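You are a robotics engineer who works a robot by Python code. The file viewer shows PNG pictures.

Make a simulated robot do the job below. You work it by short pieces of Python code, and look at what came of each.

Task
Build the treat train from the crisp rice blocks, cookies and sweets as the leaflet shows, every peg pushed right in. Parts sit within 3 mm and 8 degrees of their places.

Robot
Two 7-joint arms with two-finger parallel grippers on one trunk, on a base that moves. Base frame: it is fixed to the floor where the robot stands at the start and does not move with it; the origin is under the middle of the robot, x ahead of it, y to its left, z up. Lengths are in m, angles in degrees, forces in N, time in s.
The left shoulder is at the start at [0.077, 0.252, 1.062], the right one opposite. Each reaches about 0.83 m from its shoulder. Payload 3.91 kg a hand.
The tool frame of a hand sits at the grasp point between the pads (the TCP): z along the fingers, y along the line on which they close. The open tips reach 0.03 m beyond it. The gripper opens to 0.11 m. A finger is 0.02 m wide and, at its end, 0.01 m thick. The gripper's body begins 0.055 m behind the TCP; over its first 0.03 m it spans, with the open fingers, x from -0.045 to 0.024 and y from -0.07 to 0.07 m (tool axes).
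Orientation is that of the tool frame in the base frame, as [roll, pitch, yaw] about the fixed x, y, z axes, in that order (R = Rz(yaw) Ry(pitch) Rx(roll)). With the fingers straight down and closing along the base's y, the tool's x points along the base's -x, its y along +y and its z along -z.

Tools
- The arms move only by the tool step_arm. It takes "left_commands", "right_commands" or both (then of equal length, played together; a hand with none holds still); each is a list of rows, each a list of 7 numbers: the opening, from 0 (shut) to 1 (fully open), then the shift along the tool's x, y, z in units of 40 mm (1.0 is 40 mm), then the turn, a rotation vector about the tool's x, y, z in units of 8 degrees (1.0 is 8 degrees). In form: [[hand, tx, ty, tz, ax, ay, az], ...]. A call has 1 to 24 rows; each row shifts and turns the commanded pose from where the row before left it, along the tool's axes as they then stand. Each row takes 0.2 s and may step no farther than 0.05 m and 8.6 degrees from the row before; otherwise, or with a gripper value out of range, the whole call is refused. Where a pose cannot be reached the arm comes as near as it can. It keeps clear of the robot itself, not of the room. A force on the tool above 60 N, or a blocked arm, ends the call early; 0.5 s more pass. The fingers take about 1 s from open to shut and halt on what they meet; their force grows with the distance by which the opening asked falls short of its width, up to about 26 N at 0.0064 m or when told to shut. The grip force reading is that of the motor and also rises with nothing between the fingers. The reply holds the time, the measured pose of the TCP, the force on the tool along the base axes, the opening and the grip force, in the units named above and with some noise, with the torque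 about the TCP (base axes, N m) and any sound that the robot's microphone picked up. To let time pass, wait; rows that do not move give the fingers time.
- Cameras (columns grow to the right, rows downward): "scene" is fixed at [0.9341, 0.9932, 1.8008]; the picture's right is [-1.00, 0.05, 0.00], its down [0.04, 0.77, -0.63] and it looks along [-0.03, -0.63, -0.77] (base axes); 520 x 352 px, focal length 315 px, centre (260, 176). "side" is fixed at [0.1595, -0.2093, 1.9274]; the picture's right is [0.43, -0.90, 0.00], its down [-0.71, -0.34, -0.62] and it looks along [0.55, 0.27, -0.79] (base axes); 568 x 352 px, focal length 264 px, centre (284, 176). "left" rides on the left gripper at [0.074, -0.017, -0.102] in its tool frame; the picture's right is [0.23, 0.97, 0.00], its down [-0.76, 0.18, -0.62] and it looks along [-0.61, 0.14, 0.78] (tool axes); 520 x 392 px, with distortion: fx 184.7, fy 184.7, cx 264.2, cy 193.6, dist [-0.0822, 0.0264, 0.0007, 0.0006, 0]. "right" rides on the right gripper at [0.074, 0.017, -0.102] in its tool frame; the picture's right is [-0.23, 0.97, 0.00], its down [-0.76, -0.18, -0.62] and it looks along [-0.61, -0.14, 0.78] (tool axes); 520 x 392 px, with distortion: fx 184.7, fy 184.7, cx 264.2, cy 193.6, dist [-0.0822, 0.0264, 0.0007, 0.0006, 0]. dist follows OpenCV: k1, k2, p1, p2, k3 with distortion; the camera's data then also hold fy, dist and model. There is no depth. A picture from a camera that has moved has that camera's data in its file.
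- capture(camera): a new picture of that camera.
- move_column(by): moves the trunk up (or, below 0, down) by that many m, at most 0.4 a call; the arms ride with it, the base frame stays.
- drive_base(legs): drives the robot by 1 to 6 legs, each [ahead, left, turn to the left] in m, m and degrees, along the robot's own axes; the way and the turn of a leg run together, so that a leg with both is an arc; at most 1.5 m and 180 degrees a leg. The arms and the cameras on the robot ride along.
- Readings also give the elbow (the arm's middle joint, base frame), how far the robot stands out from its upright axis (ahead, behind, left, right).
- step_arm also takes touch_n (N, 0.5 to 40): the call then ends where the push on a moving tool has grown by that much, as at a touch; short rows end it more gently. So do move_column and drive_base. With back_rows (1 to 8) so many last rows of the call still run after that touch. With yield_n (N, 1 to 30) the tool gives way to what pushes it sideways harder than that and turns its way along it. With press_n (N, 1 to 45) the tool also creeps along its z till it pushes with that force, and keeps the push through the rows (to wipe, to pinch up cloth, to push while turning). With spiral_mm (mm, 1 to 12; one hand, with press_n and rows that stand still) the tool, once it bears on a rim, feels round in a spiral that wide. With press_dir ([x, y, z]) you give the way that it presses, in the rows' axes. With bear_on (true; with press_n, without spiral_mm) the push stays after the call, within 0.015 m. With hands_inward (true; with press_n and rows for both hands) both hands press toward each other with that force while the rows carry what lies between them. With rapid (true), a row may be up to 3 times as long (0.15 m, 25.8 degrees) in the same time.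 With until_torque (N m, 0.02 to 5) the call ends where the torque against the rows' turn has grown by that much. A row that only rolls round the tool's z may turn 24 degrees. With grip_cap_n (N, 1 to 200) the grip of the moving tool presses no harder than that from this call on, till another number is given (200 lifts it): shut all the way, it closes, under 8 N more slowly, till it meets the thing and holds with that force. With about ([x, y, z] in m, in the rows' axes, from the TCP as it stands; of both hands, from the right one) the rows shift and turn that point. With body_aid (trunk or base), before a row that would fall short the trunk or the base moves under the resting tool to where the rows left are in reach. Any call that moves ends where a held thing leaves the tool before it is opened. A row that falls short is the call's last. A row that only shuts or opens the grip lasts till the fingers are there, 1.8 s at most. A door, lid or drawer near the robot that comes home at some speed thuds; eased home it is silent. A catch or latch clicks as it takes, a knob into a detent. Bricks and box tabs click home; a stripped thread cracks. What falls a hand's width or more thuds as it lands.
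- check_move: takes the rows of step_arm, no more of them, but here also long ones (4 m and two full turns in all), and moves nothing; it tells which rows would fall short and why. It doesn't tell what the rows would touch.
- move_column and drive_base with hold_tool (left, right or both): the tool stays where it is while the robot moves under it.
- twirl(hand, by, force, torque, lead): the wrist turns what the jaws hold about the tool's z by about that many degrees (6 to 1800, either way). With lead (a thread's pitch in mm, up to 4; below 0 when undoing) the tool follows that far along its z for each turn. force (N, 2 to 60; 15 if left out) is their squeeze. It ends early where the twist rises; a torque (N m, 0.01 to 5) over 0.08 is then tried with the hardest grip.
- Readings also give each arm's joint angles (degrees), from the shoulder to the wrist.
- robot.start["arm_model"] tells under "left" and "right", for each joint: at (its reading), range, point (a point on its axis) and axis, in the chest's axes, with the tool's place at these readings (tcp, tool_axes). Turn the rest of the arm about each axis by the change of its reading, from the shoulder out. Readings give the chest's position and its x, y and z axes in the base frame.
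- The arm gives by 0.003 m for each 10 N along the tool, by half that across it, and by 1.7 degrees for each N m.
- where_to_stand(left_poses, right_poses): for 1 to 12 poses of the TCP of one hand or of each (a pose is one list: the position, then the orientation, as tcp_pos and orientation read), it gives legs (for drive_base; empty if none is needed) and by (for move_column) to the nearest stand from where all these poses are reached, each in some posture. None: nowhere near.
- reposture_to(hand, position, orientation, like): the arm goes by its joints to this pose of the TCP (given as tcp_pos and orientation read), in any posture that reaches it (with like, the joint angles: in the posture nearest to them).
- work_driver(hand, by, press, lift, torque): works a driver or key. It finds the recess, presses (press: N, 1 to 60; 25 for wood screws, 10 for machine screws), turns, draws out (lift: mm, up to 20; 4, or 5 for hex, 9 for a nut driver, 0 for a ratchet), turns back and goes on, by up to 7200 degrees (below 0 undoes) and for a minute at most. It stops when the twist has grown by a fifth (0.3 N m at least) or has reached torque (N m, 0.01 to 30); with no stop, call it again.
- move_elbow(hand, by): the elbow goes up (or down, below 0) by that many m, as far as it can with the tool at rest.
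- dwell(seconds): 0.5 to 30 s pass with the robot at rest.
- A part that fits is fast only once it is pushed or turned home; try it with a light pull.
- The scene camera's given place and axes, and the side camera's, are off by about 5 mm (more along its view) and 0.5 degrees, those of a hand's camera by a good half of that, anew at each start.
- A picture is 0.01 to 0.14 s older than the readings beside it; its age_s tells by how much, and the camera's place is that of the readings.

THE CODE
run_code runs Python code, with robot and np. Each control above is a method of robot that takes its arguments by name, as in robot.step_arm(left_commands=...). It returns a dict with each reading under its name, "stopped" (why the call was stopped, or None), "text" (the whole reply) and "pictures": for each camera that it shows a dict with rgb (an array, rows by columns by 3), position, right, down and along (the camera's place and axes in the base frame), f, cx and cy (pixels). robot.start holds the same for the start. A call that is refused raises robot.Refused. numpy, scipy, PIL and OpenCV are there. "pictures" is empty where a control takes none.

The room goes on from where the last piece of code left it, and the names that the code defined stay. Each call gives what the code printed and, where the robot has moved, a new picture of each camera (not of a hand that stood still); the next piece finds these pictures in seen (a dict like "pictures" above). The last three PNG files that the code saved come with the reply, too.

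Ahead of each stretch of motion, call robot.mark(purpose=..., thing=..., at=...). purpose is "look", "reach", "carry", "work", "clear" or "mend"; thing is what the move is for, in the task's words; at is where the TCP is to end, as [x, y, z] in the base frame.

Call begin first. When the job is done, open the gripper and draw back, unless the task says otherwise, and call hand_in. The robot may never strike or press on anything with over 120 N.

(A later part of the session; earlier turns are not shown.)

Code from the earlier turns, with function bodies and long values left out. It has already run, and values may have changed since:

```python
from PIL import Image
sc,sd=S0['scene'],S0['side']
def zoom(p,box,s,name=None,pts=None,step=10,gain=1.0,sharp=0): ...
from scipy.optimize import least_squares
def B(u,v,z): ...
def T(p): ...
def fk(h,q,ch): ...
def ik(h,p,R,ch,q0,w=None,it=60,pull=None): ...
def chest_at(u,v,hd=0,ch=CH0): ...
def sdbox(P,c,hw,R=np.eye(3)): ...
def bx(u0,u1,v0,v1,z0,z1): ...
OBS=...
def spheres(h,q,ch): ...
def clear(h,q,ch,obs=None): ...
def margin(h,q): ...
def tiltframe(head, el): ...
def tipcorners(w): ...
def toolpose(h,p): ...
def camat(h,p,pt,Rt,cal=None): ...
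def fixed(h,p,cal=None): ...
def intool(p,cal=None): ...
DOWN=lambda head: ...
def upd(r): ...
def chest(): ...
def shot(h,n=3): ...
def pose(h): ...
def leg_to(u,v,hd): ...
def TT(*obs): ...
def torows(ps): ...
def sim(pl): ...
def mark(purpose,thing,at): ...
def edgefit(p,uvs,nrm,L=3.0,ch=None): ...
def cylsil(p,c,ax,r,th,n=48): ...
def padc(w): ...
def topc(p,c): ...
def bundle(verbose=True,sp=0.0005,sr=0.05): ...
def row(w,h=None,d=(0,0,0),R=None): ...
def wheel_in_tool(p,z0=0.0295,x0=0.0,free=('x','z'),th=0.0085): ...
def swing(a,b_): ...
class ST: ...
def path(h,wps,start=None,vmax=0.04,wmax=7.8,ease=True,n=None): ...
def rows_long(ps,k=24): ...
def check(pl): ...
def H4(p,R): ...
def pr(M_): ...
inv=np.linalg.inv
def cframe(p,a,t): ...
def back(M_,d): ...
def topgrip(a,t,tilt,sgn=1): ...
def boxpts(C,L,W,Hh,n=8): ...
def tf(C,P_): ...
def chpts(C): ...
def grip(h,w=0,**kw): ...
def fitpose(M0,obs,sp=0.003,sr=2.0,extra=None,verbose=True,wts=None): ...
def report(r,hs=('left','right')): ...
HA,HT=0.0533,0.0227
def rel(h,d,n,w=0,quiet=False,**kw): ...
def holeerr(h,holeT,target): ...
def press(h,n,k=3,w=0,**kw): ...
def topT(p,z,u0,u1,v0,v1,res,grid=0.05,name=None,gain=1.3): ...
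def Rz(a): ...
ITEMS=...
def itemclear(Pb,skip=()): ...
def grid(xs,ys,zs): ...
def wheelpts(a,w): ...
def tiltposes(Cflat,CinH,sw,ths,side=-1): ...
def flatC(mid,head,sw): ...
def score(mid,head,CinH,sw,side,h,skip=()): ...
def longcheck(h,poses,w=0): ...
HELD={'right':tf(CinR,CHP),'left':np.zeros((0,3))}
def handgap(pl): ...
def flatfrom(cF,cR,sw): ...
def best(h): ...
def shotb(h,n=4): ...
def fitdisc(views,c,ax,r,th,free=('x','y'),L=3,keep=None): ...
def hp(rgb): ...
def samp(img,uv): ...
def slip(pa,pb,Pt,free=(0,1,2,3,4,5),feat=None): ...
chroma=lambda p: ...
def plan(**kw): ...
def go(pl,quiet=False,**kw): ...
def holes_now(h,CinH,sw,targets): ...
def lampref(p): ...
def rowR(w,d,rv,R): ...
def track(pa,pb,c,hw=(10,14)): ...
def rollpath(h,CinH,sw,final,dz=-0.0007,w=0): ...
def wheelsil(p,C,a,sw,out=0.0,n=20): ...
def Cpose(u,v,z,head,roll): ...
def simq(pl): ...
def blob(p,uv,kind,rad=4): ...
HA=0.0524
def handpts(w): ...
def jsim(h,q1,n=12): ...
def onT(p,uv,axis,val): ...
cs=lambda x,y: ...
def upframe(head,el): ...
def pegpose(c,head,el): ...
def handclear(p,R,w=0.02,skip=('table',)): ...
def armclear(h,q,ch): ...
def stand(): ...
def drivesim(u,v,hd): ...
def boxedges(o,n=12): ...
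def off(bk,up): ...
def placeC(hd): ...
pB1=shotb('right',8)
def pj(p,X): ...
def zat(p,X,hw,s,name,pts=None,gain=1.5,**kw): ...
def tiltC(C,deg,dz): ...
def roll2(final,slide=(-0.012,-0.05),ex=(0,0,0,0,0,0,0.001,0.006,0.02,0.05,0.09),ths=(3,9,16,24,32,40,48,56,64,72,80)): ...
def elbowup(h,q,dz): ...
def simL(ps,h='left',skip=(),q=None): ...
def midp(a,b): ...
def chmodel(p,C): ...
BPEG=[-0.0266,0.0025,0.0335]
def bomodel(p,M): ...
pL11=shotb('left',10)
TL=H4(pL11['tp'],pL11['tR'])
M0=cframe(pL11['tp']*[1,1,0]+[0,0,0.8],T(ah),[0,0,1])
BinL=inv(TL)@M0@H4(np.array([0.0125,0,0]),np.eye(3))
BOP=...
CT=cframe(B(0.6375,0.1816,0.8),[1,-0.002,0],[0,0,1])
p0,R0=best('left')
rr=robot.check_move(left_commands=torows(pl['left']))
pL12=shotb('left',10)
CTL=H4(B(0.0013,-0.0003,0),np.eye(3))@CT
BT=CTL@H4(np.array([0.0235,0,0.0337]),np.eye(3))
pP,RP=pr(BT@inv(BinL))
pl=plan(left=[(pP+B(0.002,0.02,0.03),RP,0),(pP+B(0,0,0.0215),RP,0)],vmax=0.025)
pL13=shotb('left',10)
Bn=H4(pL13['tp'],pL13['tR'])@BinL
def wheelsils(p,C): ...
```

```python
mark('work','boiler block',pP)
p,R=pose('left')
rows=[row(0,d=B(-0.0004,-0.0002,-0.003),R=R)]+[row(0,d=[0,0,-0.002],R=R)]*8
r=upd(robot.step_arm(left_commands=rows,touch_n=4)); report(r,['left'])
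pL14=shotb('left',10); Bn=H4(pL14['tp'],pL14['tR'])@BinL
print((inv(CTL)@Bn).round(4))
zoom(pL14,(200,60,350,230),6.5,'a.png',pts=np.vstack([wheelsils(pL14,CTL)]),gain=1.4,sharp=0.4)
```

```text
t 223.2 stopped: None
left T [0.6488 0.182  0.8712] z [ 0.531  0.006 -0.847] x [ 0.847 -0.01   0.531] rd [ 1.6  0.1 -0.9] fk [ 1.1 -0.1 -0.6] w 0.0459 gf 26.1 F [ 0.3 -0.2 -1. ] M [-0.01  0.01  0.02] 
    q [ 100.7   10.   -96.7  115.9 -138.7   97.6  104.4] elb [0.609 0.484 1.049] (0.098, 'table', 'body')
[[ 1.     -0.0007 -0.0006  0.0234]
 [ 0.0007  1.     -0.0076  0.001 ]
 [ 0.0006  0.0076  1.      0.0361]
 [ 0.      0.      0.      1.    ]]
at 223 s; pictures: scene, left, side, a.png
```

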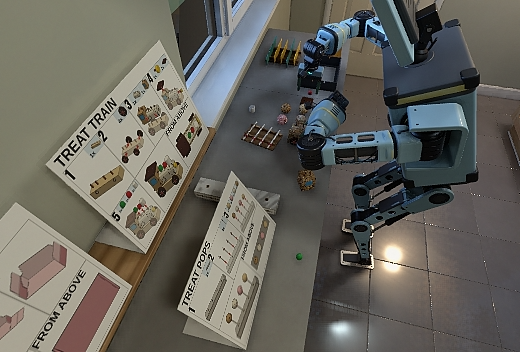

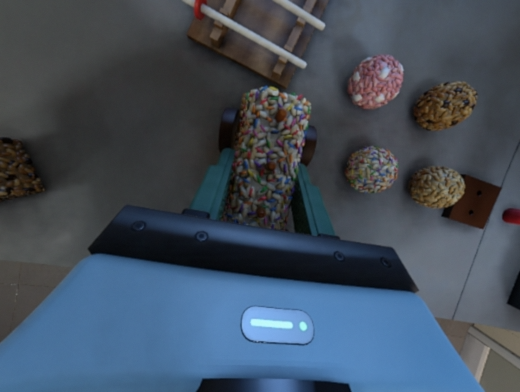

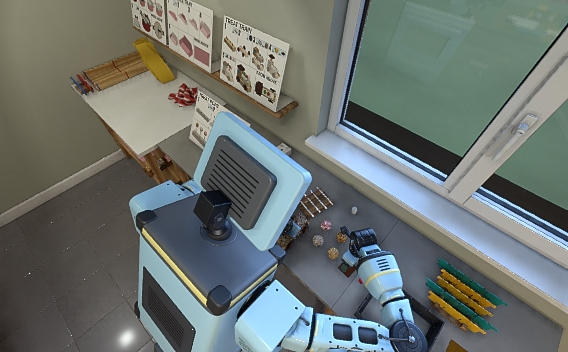

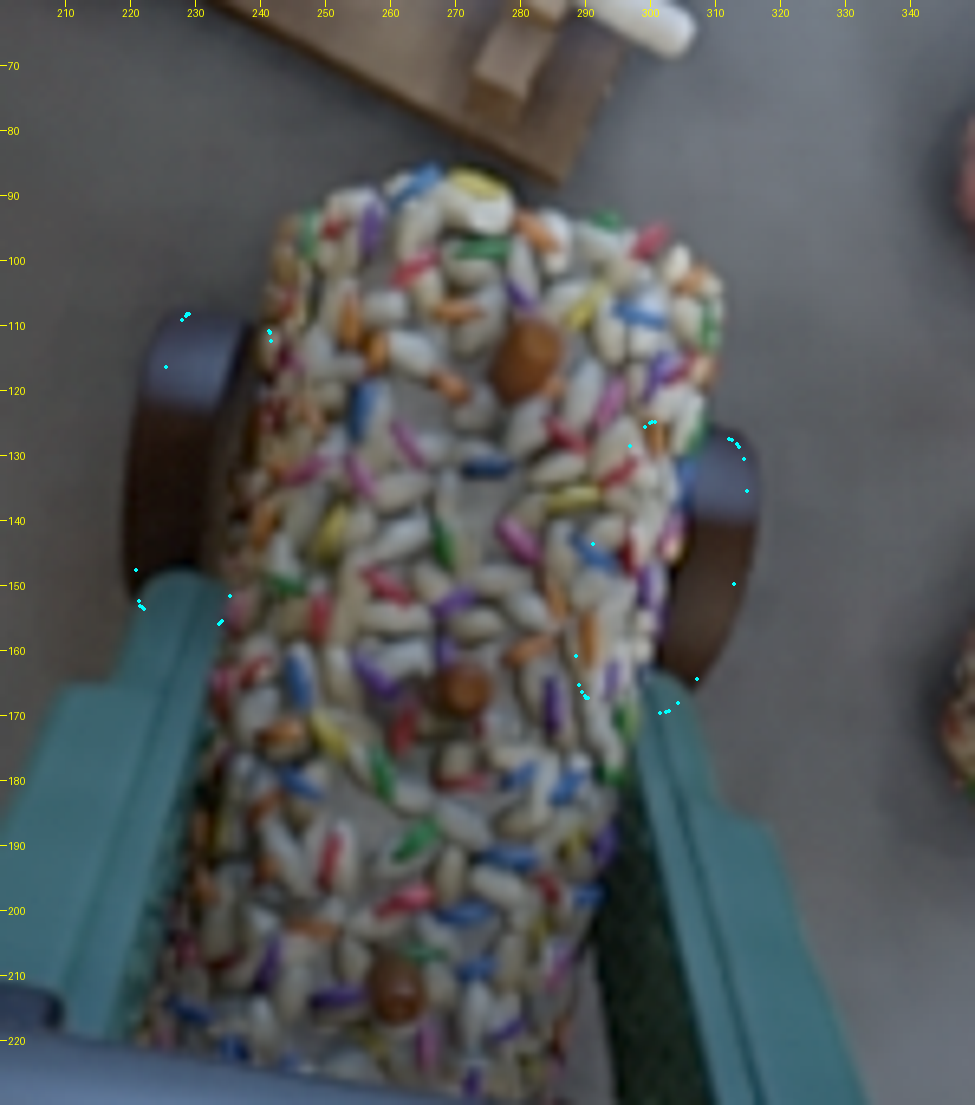

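```python
p,R=pose('left'); dn=[float(x) for x in R.T@np.array([0,0,-1.])]
r=press('left',22,9,press_dir=dn)
pL15=shotb('left',10); Bn=H4(pL15['tp'],pL15['tR'])@BinL
print((inv(CTL)@Bn).round(4)); print([track(pL14,pL15,c_) for c_ in[(275,110),(265,150),(270,190)]]); print(r['text'][-300:])
```

```text
t 225.2 stopped: None
left T [0.6488 0.1822 0.8691] z [ 0.536  0.001 -0.844] x [ 0.844 -0.007  0.536] rd [ 0.3 -1.3 -1.9] fk [ 0.  -0.1 -0.9] w 0.0459 gf 26.1 F [ 0.4  4.5 21.1] M [-0.01  0.17 -0.02] 
    q [ 100.3   10.1  -96.9  115.8 -139.4   97.3  104.5] elb [0.608 0.485 1.047] (0.096, 'table', 'body')
[[ 1.     -0.0007 -0.0059  0.0228]
 [ 0.0007  1.     -0.002   0.0006]
 [ 0.0059  0.002   1.      0.0336]
 [ 0.      0.      0.      1.    ]]
[array([-0.09, -0.07]), array([-0.06, -0.12]), array([ 0.02, -0.13])]
t the tool's z of: [210.0, -90.0]
trunk travel left (down, up): [-0.406, 0.108]
robot x, y, heading: [0.2756, 0.1258, -15.6]
stands out: [0.505, 0.29, 0.345, 0.598]
chest position: [0.3174, 0.1159, 1.1509]
chest axes: [[0.8632, -0.2441, -0.4418], [0.2719, 0.9623, -0.0004], [0.4253, -0.1198, 0.8971]]
at 225 s; pictures: scene, side
```

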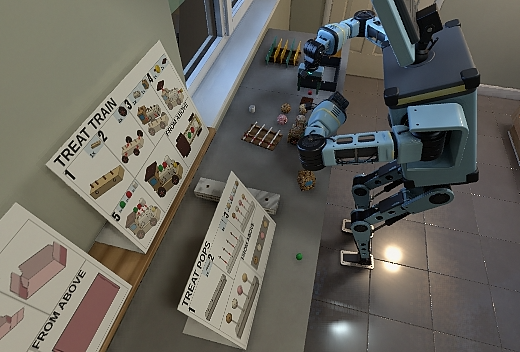

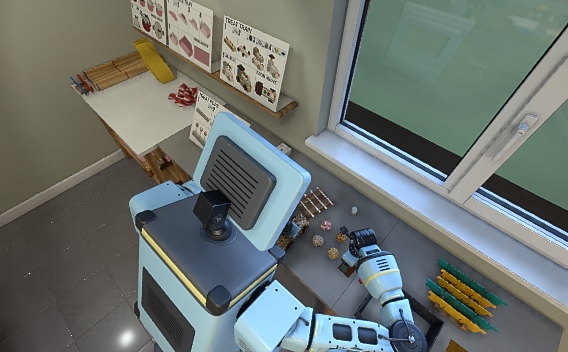

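```python
r=rel('left',B(0,-0.0005,0.0068),2)
cb=B(0.608,0.428,0.835)
ims=[zat(pL12,cb,68,4.2,None,gain=1.7,sharp=0.5),zat(pB1,cb,40,7.1,None,gain=1.7,sharp=0.5),zat(sc,cb,18,16,None,gain=1.4,sharp=0.5),zat(sd,cb,18,16,None,gain=1.4,sharp=0.5)]
im=Image.new('RGB',(1160,1160))
for i,a_ in enumerate(ims): im.paste(a_,((i%2)*580,(i//2)*580))
im.save('a.png')
```

```text
t 225.8 stopped: None
left T [0.6489 0.1821 0.8691] z [ 0.535  0.001 -0.845] x [ 0.845 -0.007  0.535] rd [ 0.2 -1.3 -1.8] fk [ 0.1 -0.3 -0.7] w 0.0459 gf 26.3 F [0.2 1.7 3.1] M [-0.15 -0.09  0.05] 
    q [ 100.3   10.1  -96.8  115.9 -139.4   97.4  104.6] elb [0.608 0.485 1.047] (0.096, 'table', 'body')
at 226 s; pictures: scene, side, a.png
```

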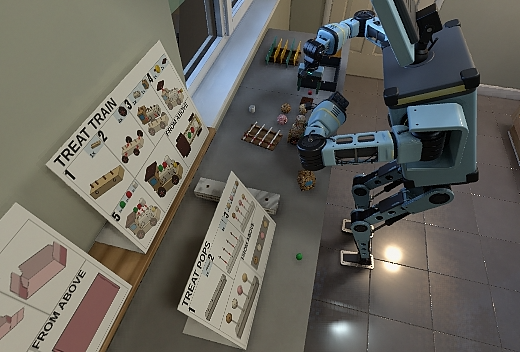

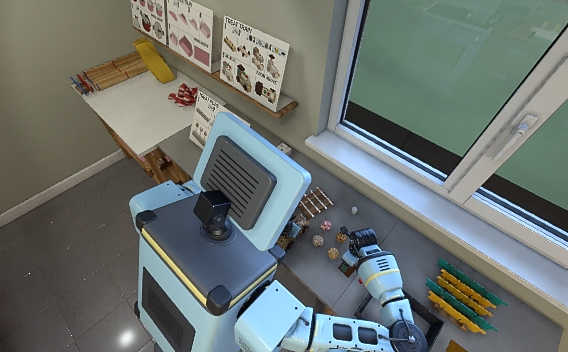

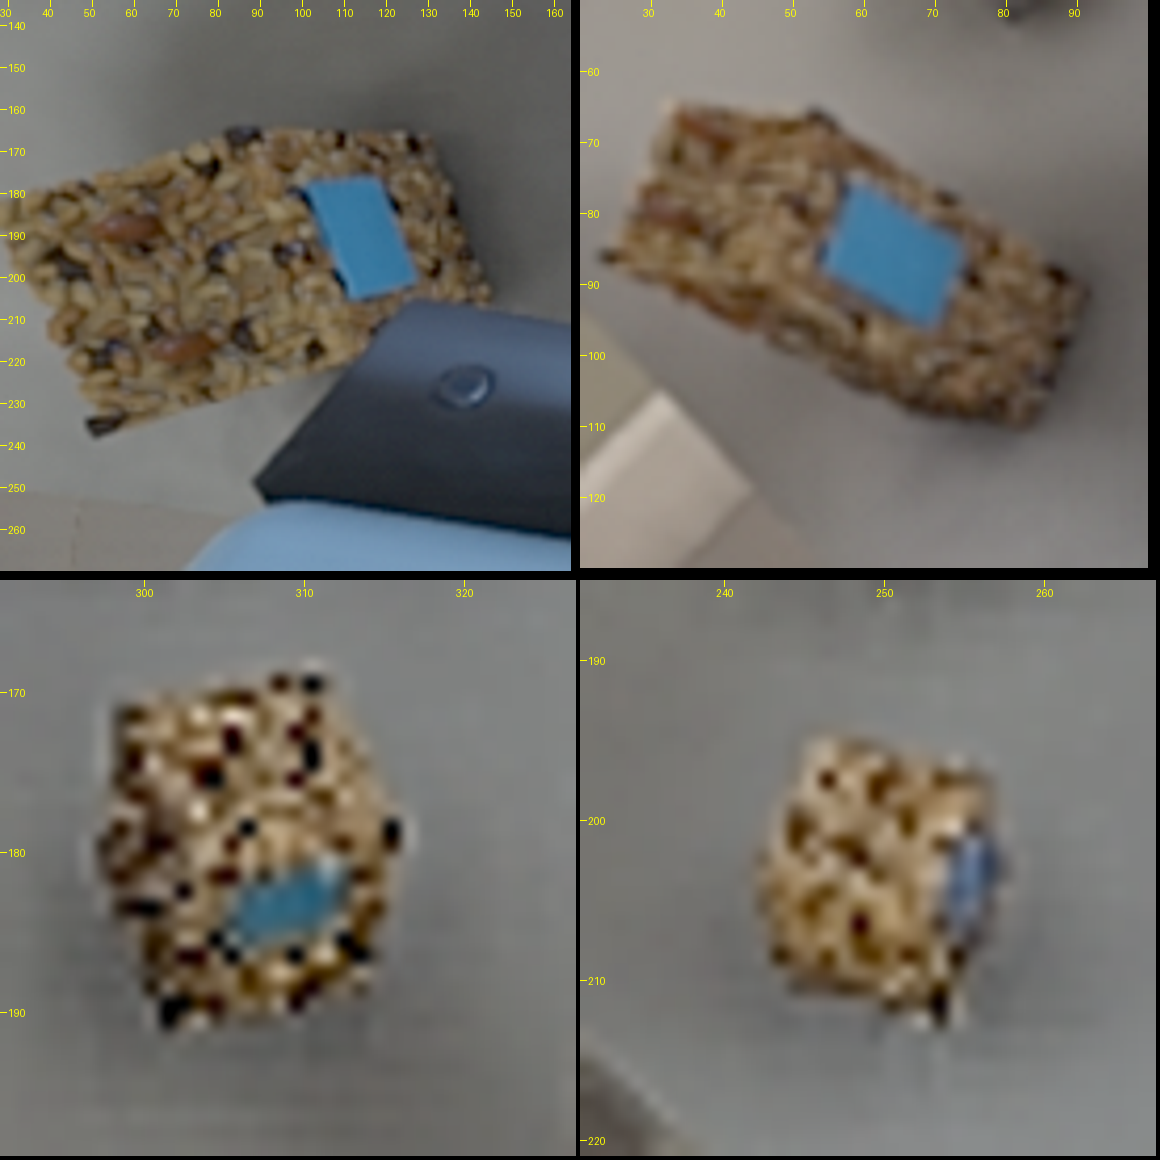

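```python
def cabres(x,obs):
    u,v,hd,L,W,Hh,wa,wl,wh,p1,p2=x; M=cframe(B(u,v,0.8),[np.cos(np.radians(hd)),np.sin(np.radians(hd)),0],[0,0,1]); o=[]
    D=dict(wTF=[wa,-W/2,wh],wBF=[wa,-W/2,wl],wBR=[-wa,-W/2,wl],wTR=[-wa,-W/2,wh],tFL=[L/2,W/2,Hh],tFR=[L/2,-W/2,Hh],tRL=[-L/2,W/2,Hh],tRR=[-L/2,-W/2,Hh],bFR=[L/2,-W/2,0],bRR=[-L/2,-W/2,0],pF=[p1,0,Hh+0.008],pR=[p2,0,Hh+0.008])
    for p,k,uv,w in obs: o.append((pj(p,tf(M,[D[k]]))[0]-uv)*w)
    return np.concatenate(o)
obs=[(pL12,'wTF',(101,177.3),1),(pL12,'wBF',(118,176),1),(pL12,'wBR',(127.3,200.5),1),(pL12,'wTR',(111.5,205),1),(pL12,'tFL',(28,181),.5),(pL12,'tFR',(86,166),.5),(pL12,'tRL',(52,235.5),.5),(pL12,'bFR',(130,166.5),.5),(pL12,'bRR',(144,205),.5),(pL12,'pF',(58.5,188),1),(pL12,'pR',(72,217),1),
 (pB1,'wTF',(58.5,75),1),(pB1,'wBF',(74,84.5),1),(pB1,'wBR',(69.5,96),1),(pB1,'wTR',(53.5,87.5),1),(pB1,'tFL',(33.5,65),.5),(pB1,'tFR',(54,66.5),.5),(pB1,'tRL',(24,86.5),.5),(pB1,'bFR',(91,90),.5),(pB1,'bRR',(84,109.5),.5),(pB1,'pF',(37.5,68.5),1),(pB1,'pR',(32.5,80.5),1)]
s=least_squares(cabres,[0.608,0.428,25,0.056,0.056,0.06,0.014,0.03,0.05,0.013,-0.013],args=(obs,),x_scale=[1e-3]*2+[1]+[1e-3]*8); print(s.x.round(4)); print(s.fun.round(1).reshape(-1,2).T)
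```

```text
[ 0.6144  0.4275 26.2239  0.05    0.052   0.0632  0.0136  0.0328  0.0569  0.0118 -0.0144]
[[-0.7 -0.4 -0.4 -0.2  0.2  1.9  1.6  1.   1.1 -1.  -1.2  1.   0.9  0.9  1.1  1.5  1.5  1.6  1.3  1.1  0.3  0.3]
 [ 0.3  0.7  0.7  0.4  0.5 -0.3 -0.2  0.   0.2  1.   1.1 -0.6 -0.5 -0.6 -1.  -0.4 -0.1 -0.   0.2  0.2 -1.3 -1.2]]
at 226 s; pictures: none, as the robot has not moved
```

```python
CB=cframe(B(0.6144,0.4275,0.8),[np.cos(np.radians(26.2)),np.sin(np.radians(26.2)),0],[0,0,1])
OBS['cab']=(np.array([0.6144,0.4275,0.84]),np.array([0.028,0.028,0.04]),Rz(26.2)); ITEMS['cab']=OBS['cab']
ITEMS['boil']=(np.array([0.662,0.1815,0.865]),np.array([0.052,0.024,0.031]),np.eye(3))
HELD['left']=np.zeros((0,3))
GC=topgrip(0,0.025,0,1); pc_,Rc_=pr(CB@GC)
mark('clear','boiler block',pP+[0,0,0.07])
r=grip('left',0.068)
pL16=shotb('left',8)
p0,R0=best('left')
pl=plan(left=[(p0+B(-0.02,0,0.06),R0,0.068),(B(0.625,0.30,0.955),upframe(13,76),0.076),(pc_+[0,0,0.075],Rc_,0.076)],vmax=0.04)
simL(pl['left'])
rr=robot.check_move(left_commands=torows(pl['left'])); print(rr['text'])
print([track(pL15,pL16,c_) for c_ in[(275,110),(265,150),(270,190)]])
```

```text
t 227.2 stopped: None
left T [0.6488 0.1821 0.8694] z [ 0.535  0.002 -0.845] x [ 0.845 -0.007  0.535] rd [ 0.3 -1.3 -1.9] fk [-0.2  0.4 -0.3] w 0.0676 gf 0.0 F [0.7 0.  0.2] M [-0.   -0.02 -0.01] 
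    q [ 100.3   10.1  -96.8  116.  -139.4   97.5  104.6] elb [0.608 0.485 1.047] (0.093, 'cab', 'elbow')
[0.644 0.182 0.882] [ 0.54  0.   -0.84] [ 101.   10.  -96.  117. -138.   99.  105.] 0.0 [0.61 0.48 1.05] (0.098, 'cab', 'elbow') (-0.0059, 'boil') 
[0.634 0.182 0.911] [ 0.54  0.   -0.84] [ 103.    9.  -93.  120. -134.  103.  106.] 0.0 [0.61 0.48 1.07] (0.108, 'cab', 'elbow') (-0.0059, 'boil') 
[0.628 0.183 0.932] [ 0.52  0.01 -0.86] [ 104.    9.  -89.  121. -130.  105.  107.] 0.0 [0.61 0.48 1.07] (0.116, 'cab', 'elbow') (0.0053, 'boil') 
[0.627 0.206 0.943] [ 0.43  0.02 -0.9 ] [ 104.   13.  -85.  123. -124.  107.  107.] 0.0 [0.61 0.5  1.07] (0.119, 'cab', 'elbow') (0.016, 'boil') 
[0.626 0.247 0.951] [ 0.35  0.04 -0.94] [ 103.   20.  -81.  126. -118.  107.  107.] 0.0 [0.6  0.54 1.07] (0.132, 'cab', 'elbow') (0.0271, 'boil') 
[0.625 0.29  0.955] [ 0.26  0.05 -0.96] [ 102.   27.  -77.  128. -111.  107.  106.] 0.0 [0.59 0.58 1.07] (0.153, 'cab', 'elbow') (0.0621, 'boil') 
[0.624 0.324 0.954] [ 0.19  0.04 -0.98] [ 101.   34.  -74.  129. -107.  106.  105.] 0.0 [0.57 0.62 1.07] (0.158, 'cab', 'fore') (0.0593, 'cab') 
[0.621 0.357 0.95 ] [ 0.13  0.03 -0.99] [  99.   40.  -72.  130. -104.  105.  104.] 0.0 [0.55 0.65 1.07] (0.157, 'cab', 'wrist') (0.0398, 'cab') 
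[0.618 0.391 0.943] [ 0.07  0.02 -1.  ] [  97.   47.  -70.  130. -101.  103.  101.] 0.0 [0.52 0.68 1.07] (0.147, 'cab', 'wrist') (0.0317, 'cab') 
[0.616 0.417 0.934] [ 0.02  0.   -1.  ] [ 95.  52. -69. 130. -99. 101.  99.] 0.0 [0.5  0.7  1.07] (0.139, 'cab', 'wrist') (0.0239, 'cab') 
[0.614 0.427 0.93 ] [ 0.  0. -1.] [ 94.  54. -69. 130. -98. 100.  98.] 0.0 [0.49 0.71 1.07] (0.135, 'cab', 'wrist') (0.02, 'cab') 
every row is in reach
[array([-0.09,  0.07]), array([-0.08, -0.01]), array([-0.  , -0.12])]
at 227 s; pictures: scene, left, side
```

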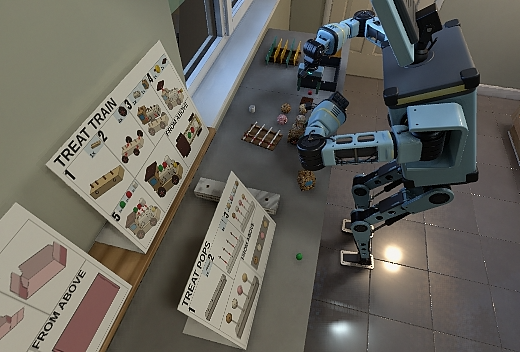

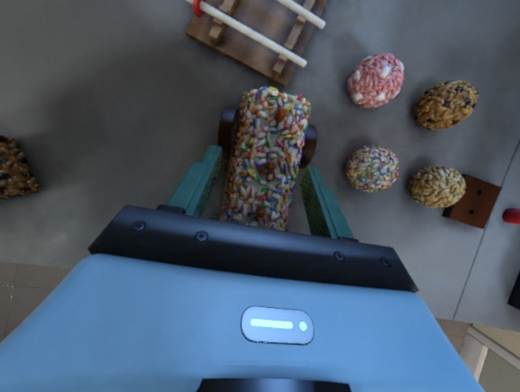

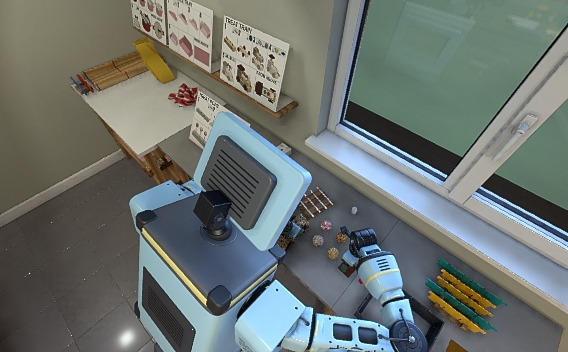

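```python
pl=plan(left=[(p0+B(-0.022,0,0.07),R0,0.068),(B(0.625,0.30,0.955),upframe(13,76),0.076),(pc_+[0,0,0.075],Rc_,0.076)],vmax=0.04)
mark('reach','cab block',pc_)
r=go(pl)
pL17=shotb('left',10)
def cabmodel(p,M,L=0.052,W=0.053,Hh=0.063): return np.vstack([pj(p,tf(M,[[a_,0,t_] for a_ in(-0.0131,0.0131) for t_ in(Hh,Hh+0.017)])),pj(p,tf(M,[[a_,w_,t_] for a_ in np.linspace(-L/2,L/2,7) for w_ in(-W/2,W/2) for t_ in(Hh,)])),pj(p,tf(M,[[L/2,w_,t_] for w_ in np.linspace(-W/2,W/2,7) for t_ in(0,Hh)])),pj(p,tf(M,[[-L/2,w_,Hh] for w_ in np.linspace(-W/2,W/2,7)]))])
zoom(pL17,(205,80,345,200),8,'a.png',pts=cabmodel(pL17,CB),gain=1.7,sharp=0.4)
```

```text
t 229.9 stopped: None
left T [0.614  0.4283 0.9277] z [-0.002 -0.002 -1.   ] x [ 0.897  0.442 -0.003] rd [-1.2 -0.7  0.1] fk [ 1.5 -0.2  0.8] w 0.0758 gf 0.1 F [-0.6 -0.1 -0.2] M [0.03 0.01 0.01] 
    q [107.8  56.1 -85.2 129.7 -94.9  91.1  99.1] elb [0.495 0.714 1.117] (0.101, 'cab', 'body')
    left err mm [-0.3  0.5 -1.6] deg [-0.13  0.1   0.  ]
at 230 s; pictures: scene, left, side, a.png
```

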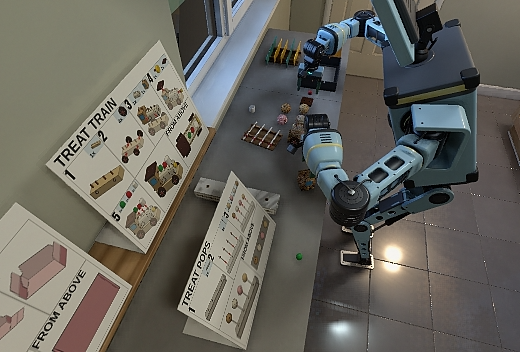

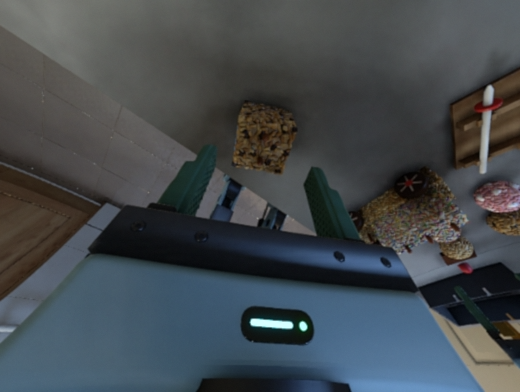

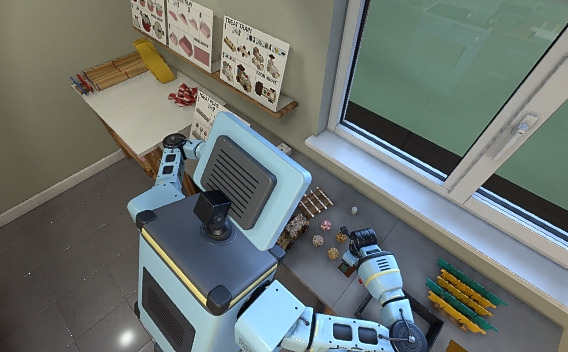

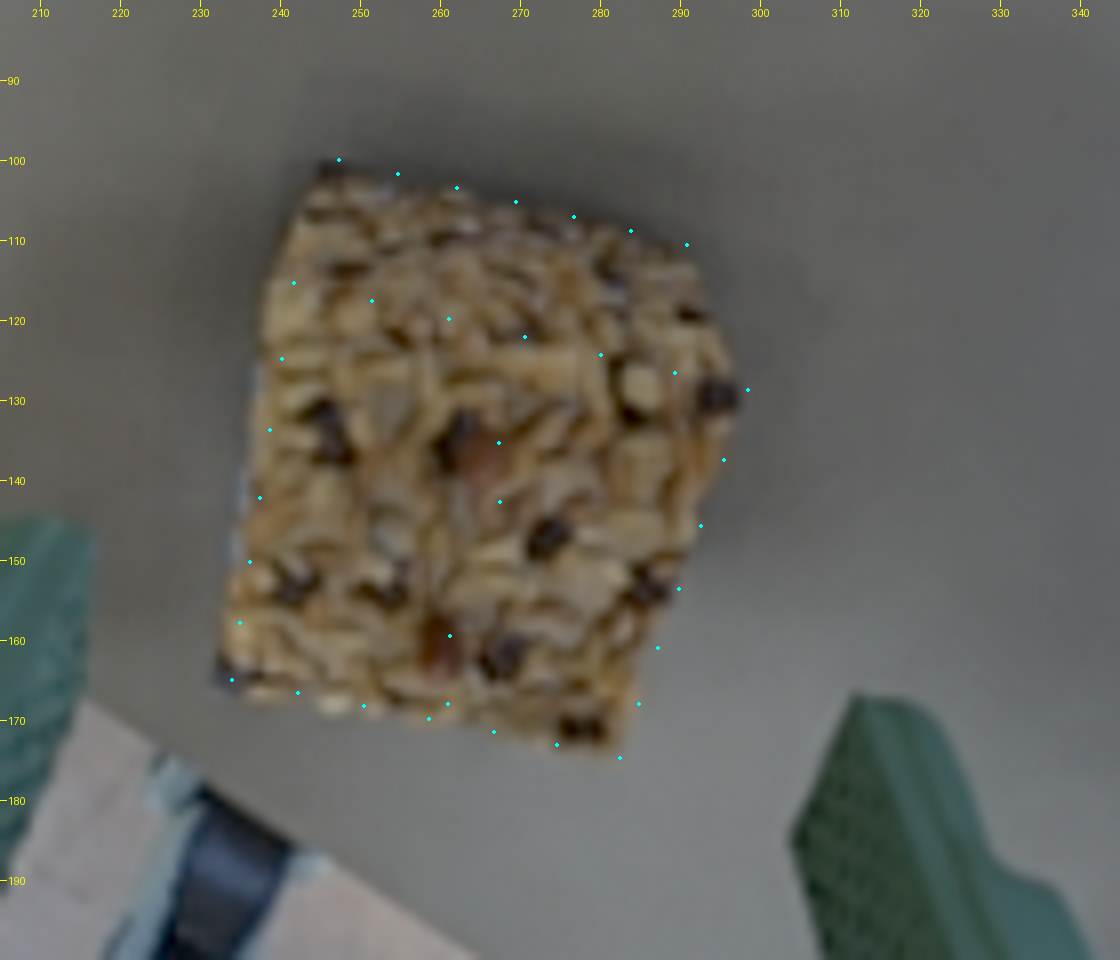

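```python
CB=CB@H4(np.array([0,0.0015,0]),np.eye(3)); pc_,Rc_=pr(CB@GC)
pl=plan(left=[(pc_,Rc_,0.076)],vmax=0.025); r=go(pl)
pL18=shotb('left',8)
print((inv(H4(pL18['tp'],pL18['tR']))@CB).round(4))
r=grip('left',0)
pL19=shotb('left',10); TL=H4(pL19['tp'],pL19['tR'])
zoom(pL19,(195,95,355,235),7,'a.png',pts=cabmodel(pL19,CB),gain=1.8,sharp=0.4)
zoom(pL19,(195,95,355,235),7,'b.png',gain=1.8,sharp=0.4)
```

```text
t 231.3 stopped: None
left T [0.6156 0.4289 0.8545] z [-0.001 -0.001 -1.   ] x [ 0.897  0.442 -0.001] rd [-1.5  0.5 -0.9] fk [-0.   0.2 -1.4] w 0.0758 gf 0.2 F [-0.  -0.6 -0.3] M [0.04 0.   0.  ] 
    q [  99.    55.2  -89.7  126.7 -106.    84.8   97.9] elb [0.492 0.71  1.079] (0.026, 'cab', 'body')
    left err mm [ 1.4  0.3 -0.9] deg [-0.04  0.04  0.02]
[[ 1.      0.0003 -0.0009 -0.0013]
 [ 0.0003 -1.      0.0003 -0.0004]
 [-0.0009 -0.0003 -1.      0.0541]
 [ 0.      0.      0.      1.    ]]
t 232.4 stopped: None
left T [0.6144 0.4293 0.853 ] z [-0.001  0.009 -1.   ] x [0.898 0.44  0.003] rd [-0.4  0.3  0.7] fk [ 1.3 -0.3  0. ] w 0.0537 gf 25.9 F [-0.1  0.5 -0.7] M [-0.04 -0.    0.03] 
    q [  99.1   54.9  -89.8  126.6 -106.1   85.3   98.1] elb [0.492 0.711 1.078] (0.026, 'cab', 'body')
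at 232 s; pictures: scene, left, side, a.png, b.png
```

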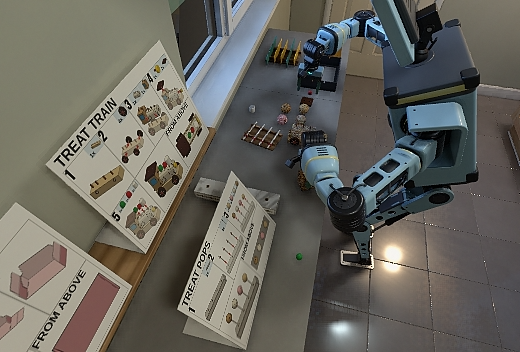

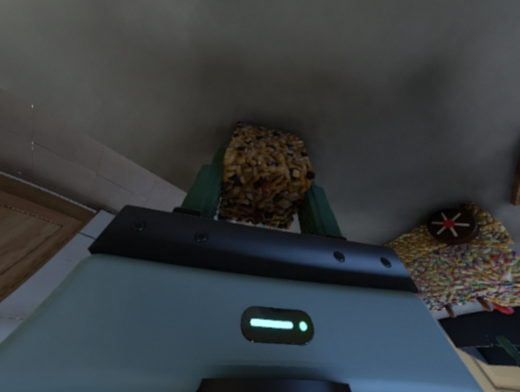

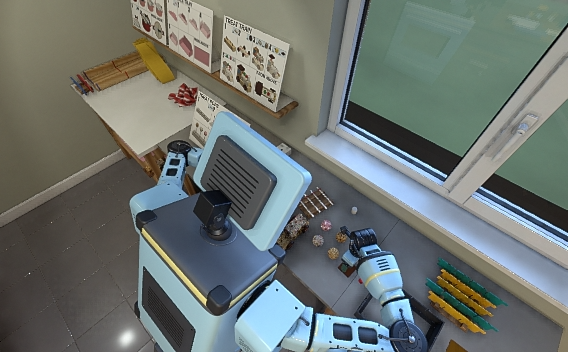

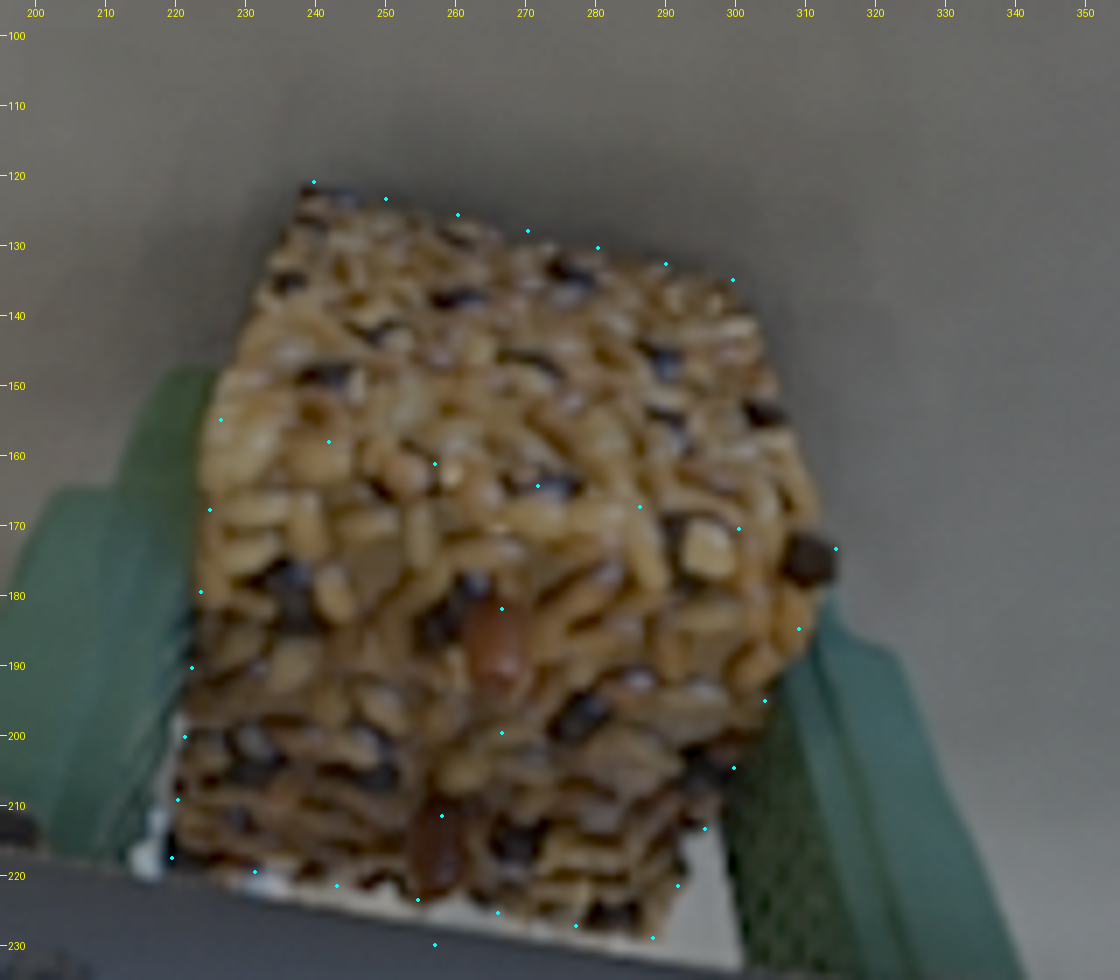

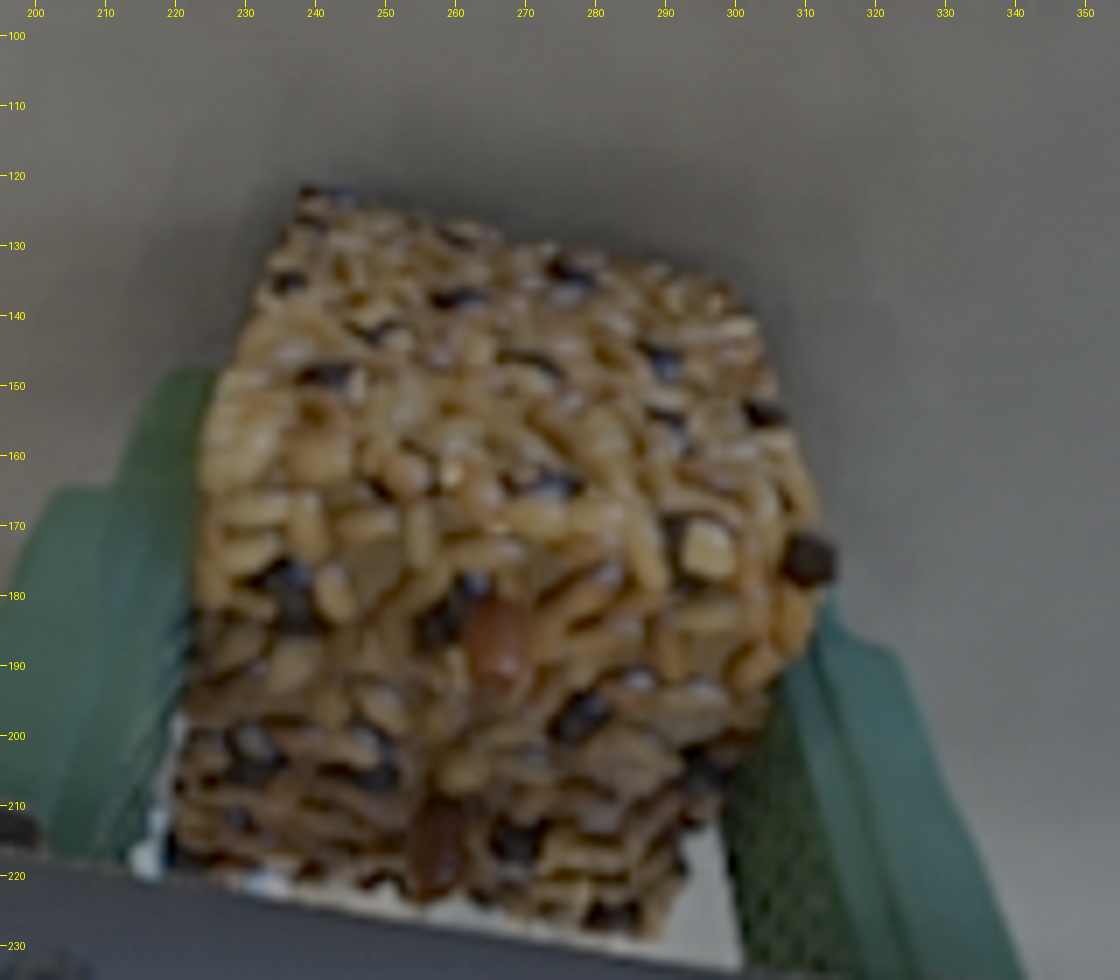

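```python
KinL=inv(TL)@CB@H4(np.array([-0.0004,0,0]),np.eye(3)); print(KinL.round(4))
kx,kz=KinL[0,3],0.0538
KinL=np.array([[1,0,0,kx],[0,-1,0,0],[0,0,-1,kz],[0,0,0,1.]])
KP=np.vstack([grid(np.linspace(-0.026,0.026,4),np.linspace(-0.027,0.027,4),[0,0.03,0.063])])
HELD['left']=tf(KinL,KP); OBS.pop('cab'); ITEMS.pop('cab')
CTL=cframe(tf(Bn,[[-0.0235,0,-0.0337]])[0]*[1,1,0]+[0,0,0.8],T(CTL[:3,0]),[0,0,1]); print(T(CTL[:3,3]))
KT=CTL@H4(np.array([-0.0557,0,0.0337]),np.eye(3)); pK,RK=pr(KT@inv(KinL)); print(T(pK))
p0,R0=best('left')
pl=plan(left=[(p0+B(-0.003,-0.005,0.045),R0,0),(pK+B(-0.012,0.085,0.04),RK,0)],vmax=0.04)
simL(pl['left'])
rr=robot.check_move(left_commands=torows(pl['left'])); print(rr['text'])
```

```text
[[ 1.     -0.0018  0.0032 -0.0017]
 [-0.0018 -1.     -0.0082  0.0004]
 [ 0.0032  0.0082 -1.      0.0537]
 [ 0.      0.      0.      1.    ]]
[0.6383 0.182  0.8   ]
[0.5843 0.1821 0.8875]
[0.614 0.429 0.869] [-0.    0.01 -1.  ] [ 101.   55.  -89.  128. -104.   87.   99.] 0.0 [0.49 0.71 1.09] (0.151, 'bar', 'wrist') (0.1129, 'bar') (0.0991, 'bar')
[0.612 0.425 0.898] [-0.    0.01 -1.  ] [ 104.   55.  -87.  130. -100.   90.  100.] 0.0 [0.5  0.71 1.1 ] (0.177, 'bar', 'wrist') (0.1208, 'bar') (0.1038, 'bar')
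[0.607 0.409 0.911] [-0.    0.01 -1.  ] [105.  53. -86. 131. -98.  91.  97.] 0.0 [0.51 0.7  1.1 ] (0.196, 'bar', 'wrist') (0.1122, 'lamppeg') (0.0976, 'lamppeg')
[0.598 0.378 0.92 ] [-0.  0. -1.] [106.  47. -86. 131. -97.  92.  97.] 0.0 [0.53 0.68 1.1 ] (0.205, 'table', 'wrist') (0.0889, 'lamppeg') (0.0727, 'lamppeg')
[0.587 0.332 0.925] [-0.  0. -1.] [107.  39. -86. 131. -96.  94.  98.] 0.0 [0.56 0.64 1.1 ] (0.197, 'leaflet', 'elbow') (0.066, 'lamppeg') (0.045, 'lamppeg')
[0.577 0.287 0.927] [-0.  0. -1.] [107.  30. -86. 129. -96.  94. 100.] 0.0 [0.59 0.6  1.1 ] (0.178, 'leaflet', 'elbow') (0.0574, 'boil') (0.0406, 'lamppeg')
[0.572 0.267 0.927] [ 0.  0. -1.] [108.  26. -87. 127. -96.  94. 100.] 0.0 [0.6  0.57 1.1 ] (0.174, 'leaflet', 'elbow') (0.0431, 'boil') (0.0281, 'train')
every row is in reach
at 232 s; pictures: scene, side
```

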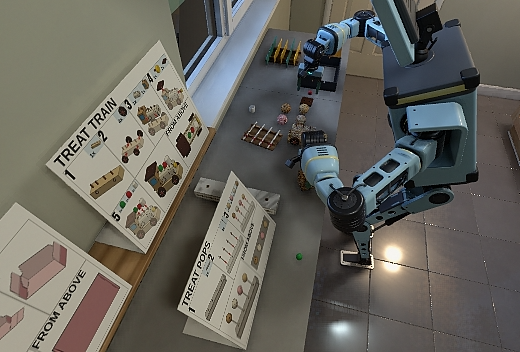

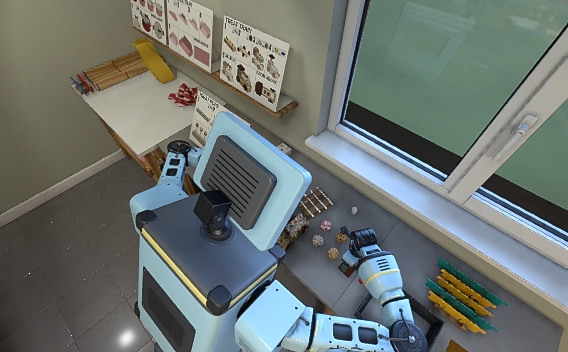

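```python
mark('carry','cab block',pK)
pl=plan(left=[(p0+B(-0.003,-0.005,0.045),R0,0),(pK+B(-0.008,0.08,0.036),RK,0)],vmax=0.035)
r=go(pl)
pL20=shotb('left',10)
BT=CTL@H4(np.array([0.0235,0,0.0337]),np.eye(3))
zoom(pL20,(280,20,440,200),6,'a.png',pts=np.vstack([chmodel(pL20,CTL),pj(pL20,tf(BT,[[a_,0,t_] for a_ in(-0.0265,0.003,0.035) for t_ in(0.044,0.06)]))]),gain=1.7,sharp=0.4)
print([track(pL19,pL20,c_) for c_ in[(270,145),(265,175),(260,205)]])
```

```text
t 234.5 stopped: None
left T [0.5779 0.2613 0.924 ] z [-0.002 -0.003 -1.   ] x [ 1.     0.003 -0.003] rd [-1.2 -2.1 -0.4] fk [-2.4 -2.2  0.5] w 0.0537 gf 25.8 F [ 0.1  0.4 -0.6] M [-0.02  0.03 -0.03] 
    q [107.4  24.9 -87.1 125.4 -96.8  93.6  99.7] elb [0.598 0.567 1.1  ] (0.176, 'leaflet', 'elbow')
    left err mm [ 0.4 -2.2  1. ] deg [-0.2   0.14  0.28]
[array([-0.23, -0.05]), array([ 0.04, -0.08]), array([-0.14, -0.11])]
at 234 s; pictures: scene, left, side, a.png
```

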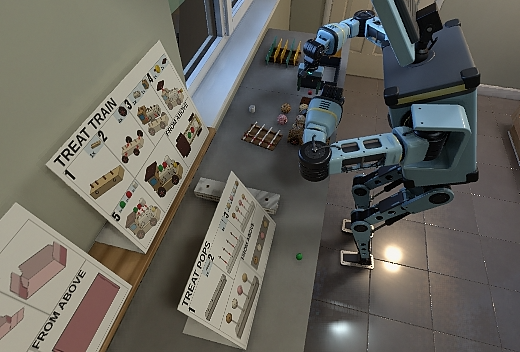

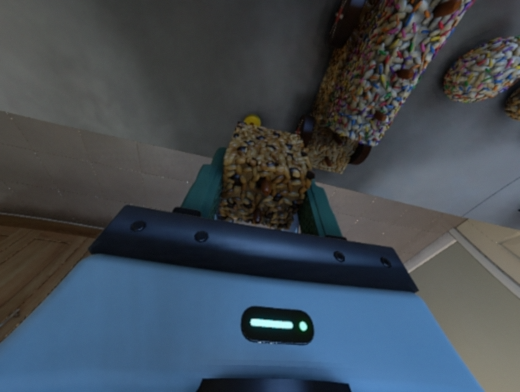

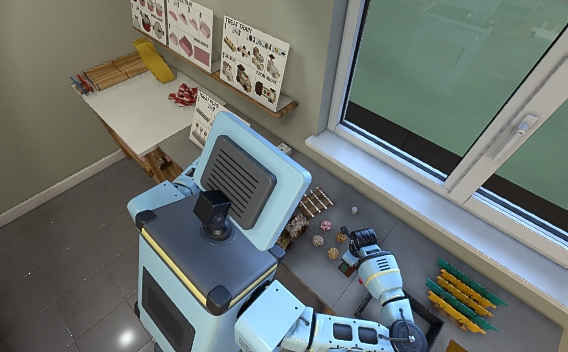

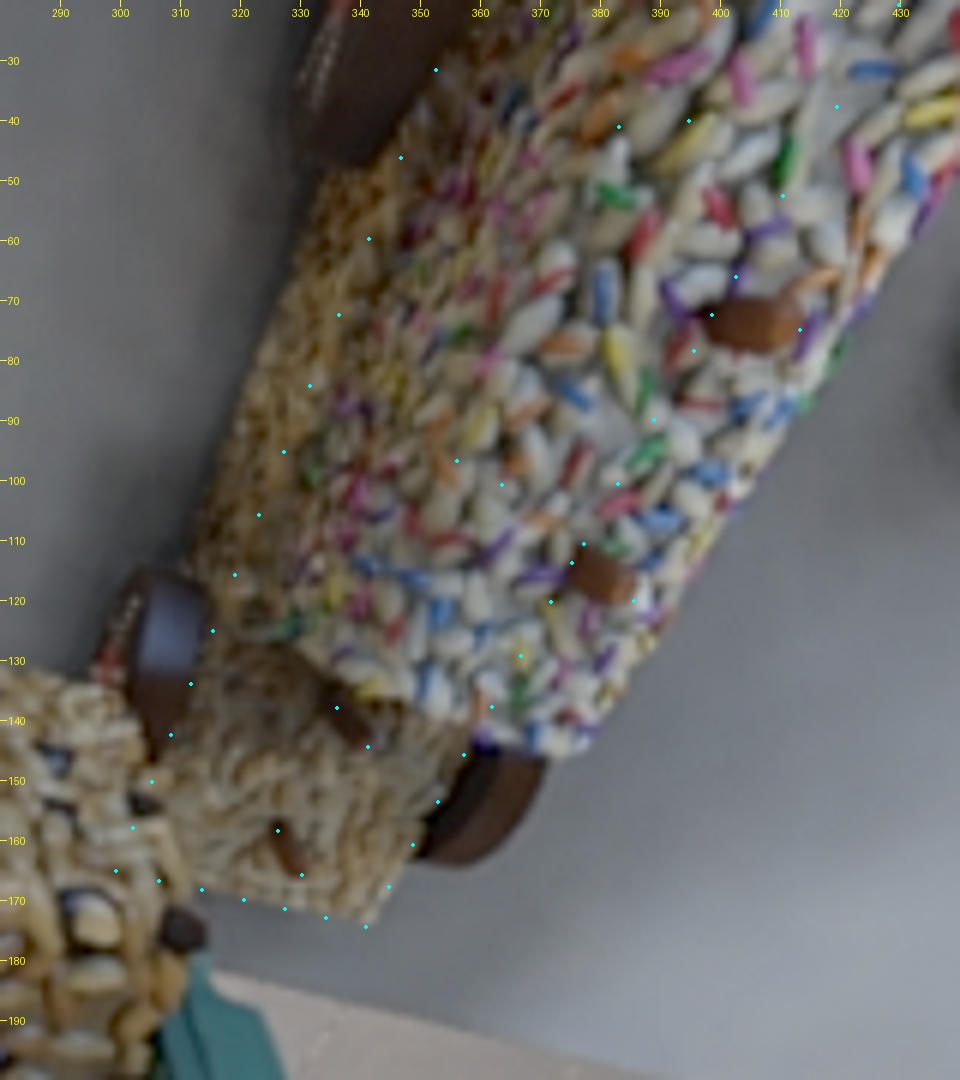

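```python
pK=pK+B(0.0004,0,0)
pl=plan(left=[(pK+B(-0.006,0.012,0.029),RK,0),(pK+B(-0.0005,0,0.0215),RK,0)],vmax=0.022)
for p,R,w in pl['left']: print((T(p-pK)*1000).round(1))
r=go(pl)
pL21=shotb('left',10); Kn=H4(pL21['tp'],pL21['tR'])@KinL; print((inv(CTL)@Kn).round(4))
def bopegs(p,BT): return pj(p,tf(BT,[[a_,0,t_] for a_ in(-0.0265,0.003,0.035) for t_ in(0.044,0.058)]))
zoom(pL21,(190,0,380,200),5.5,'a.png',pts=np.vstack([bopegs(pL21,BT),pj(pL21,tf(BT,[[-0.05,0.0235*np.cos(x),0.0205+0.0235*np.sin(x)] for x in np.linspace(0,np.pi,9)]))]),gain=1.7,sharp=0.4)
```

```text
[-8.  77.8 37. ]
[-8.  70.7 36.9]
[-7.8 54.5 36.1]
[-7.3 35.1 33.8]
[-6.4 17.3 30.3]
[-3.3  4.7 25.1]
[-0.5 -0.  21.5]
t 236.0 stopped: None
left T [0.5845 0.1829 0.9122] z [-0.004 -0.003 -1.   ] x [ 1.    -0.006 -0.004] rd [-1.4 -0.7 -2.8] fk [-2.4 -0.4 -3. ] w 0.0537 gf 26.0 F [ 1.  -0.1 -0.9] M [-0.02 -0.02  0.  ] 
    q [106.9  11.2 -89.3 113.5 -98.5  92.4 101.2] elb [0.615 0.491 1.091] (0.162, 'table', 'body')
    left err mm [-1.   0.5  1.6] deg [-0.17  0.25 -0.24]
[[ 1.      0.0042  0.0043 -0.057 ]
 [-0.0042  1.      0.003   0.0003]
 [-0.0043 -0.003   1.      0.0568]
 [ 0.      0.      0.      1.    ]]
at 236 s; pictures: scene, left, side, a.png
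```

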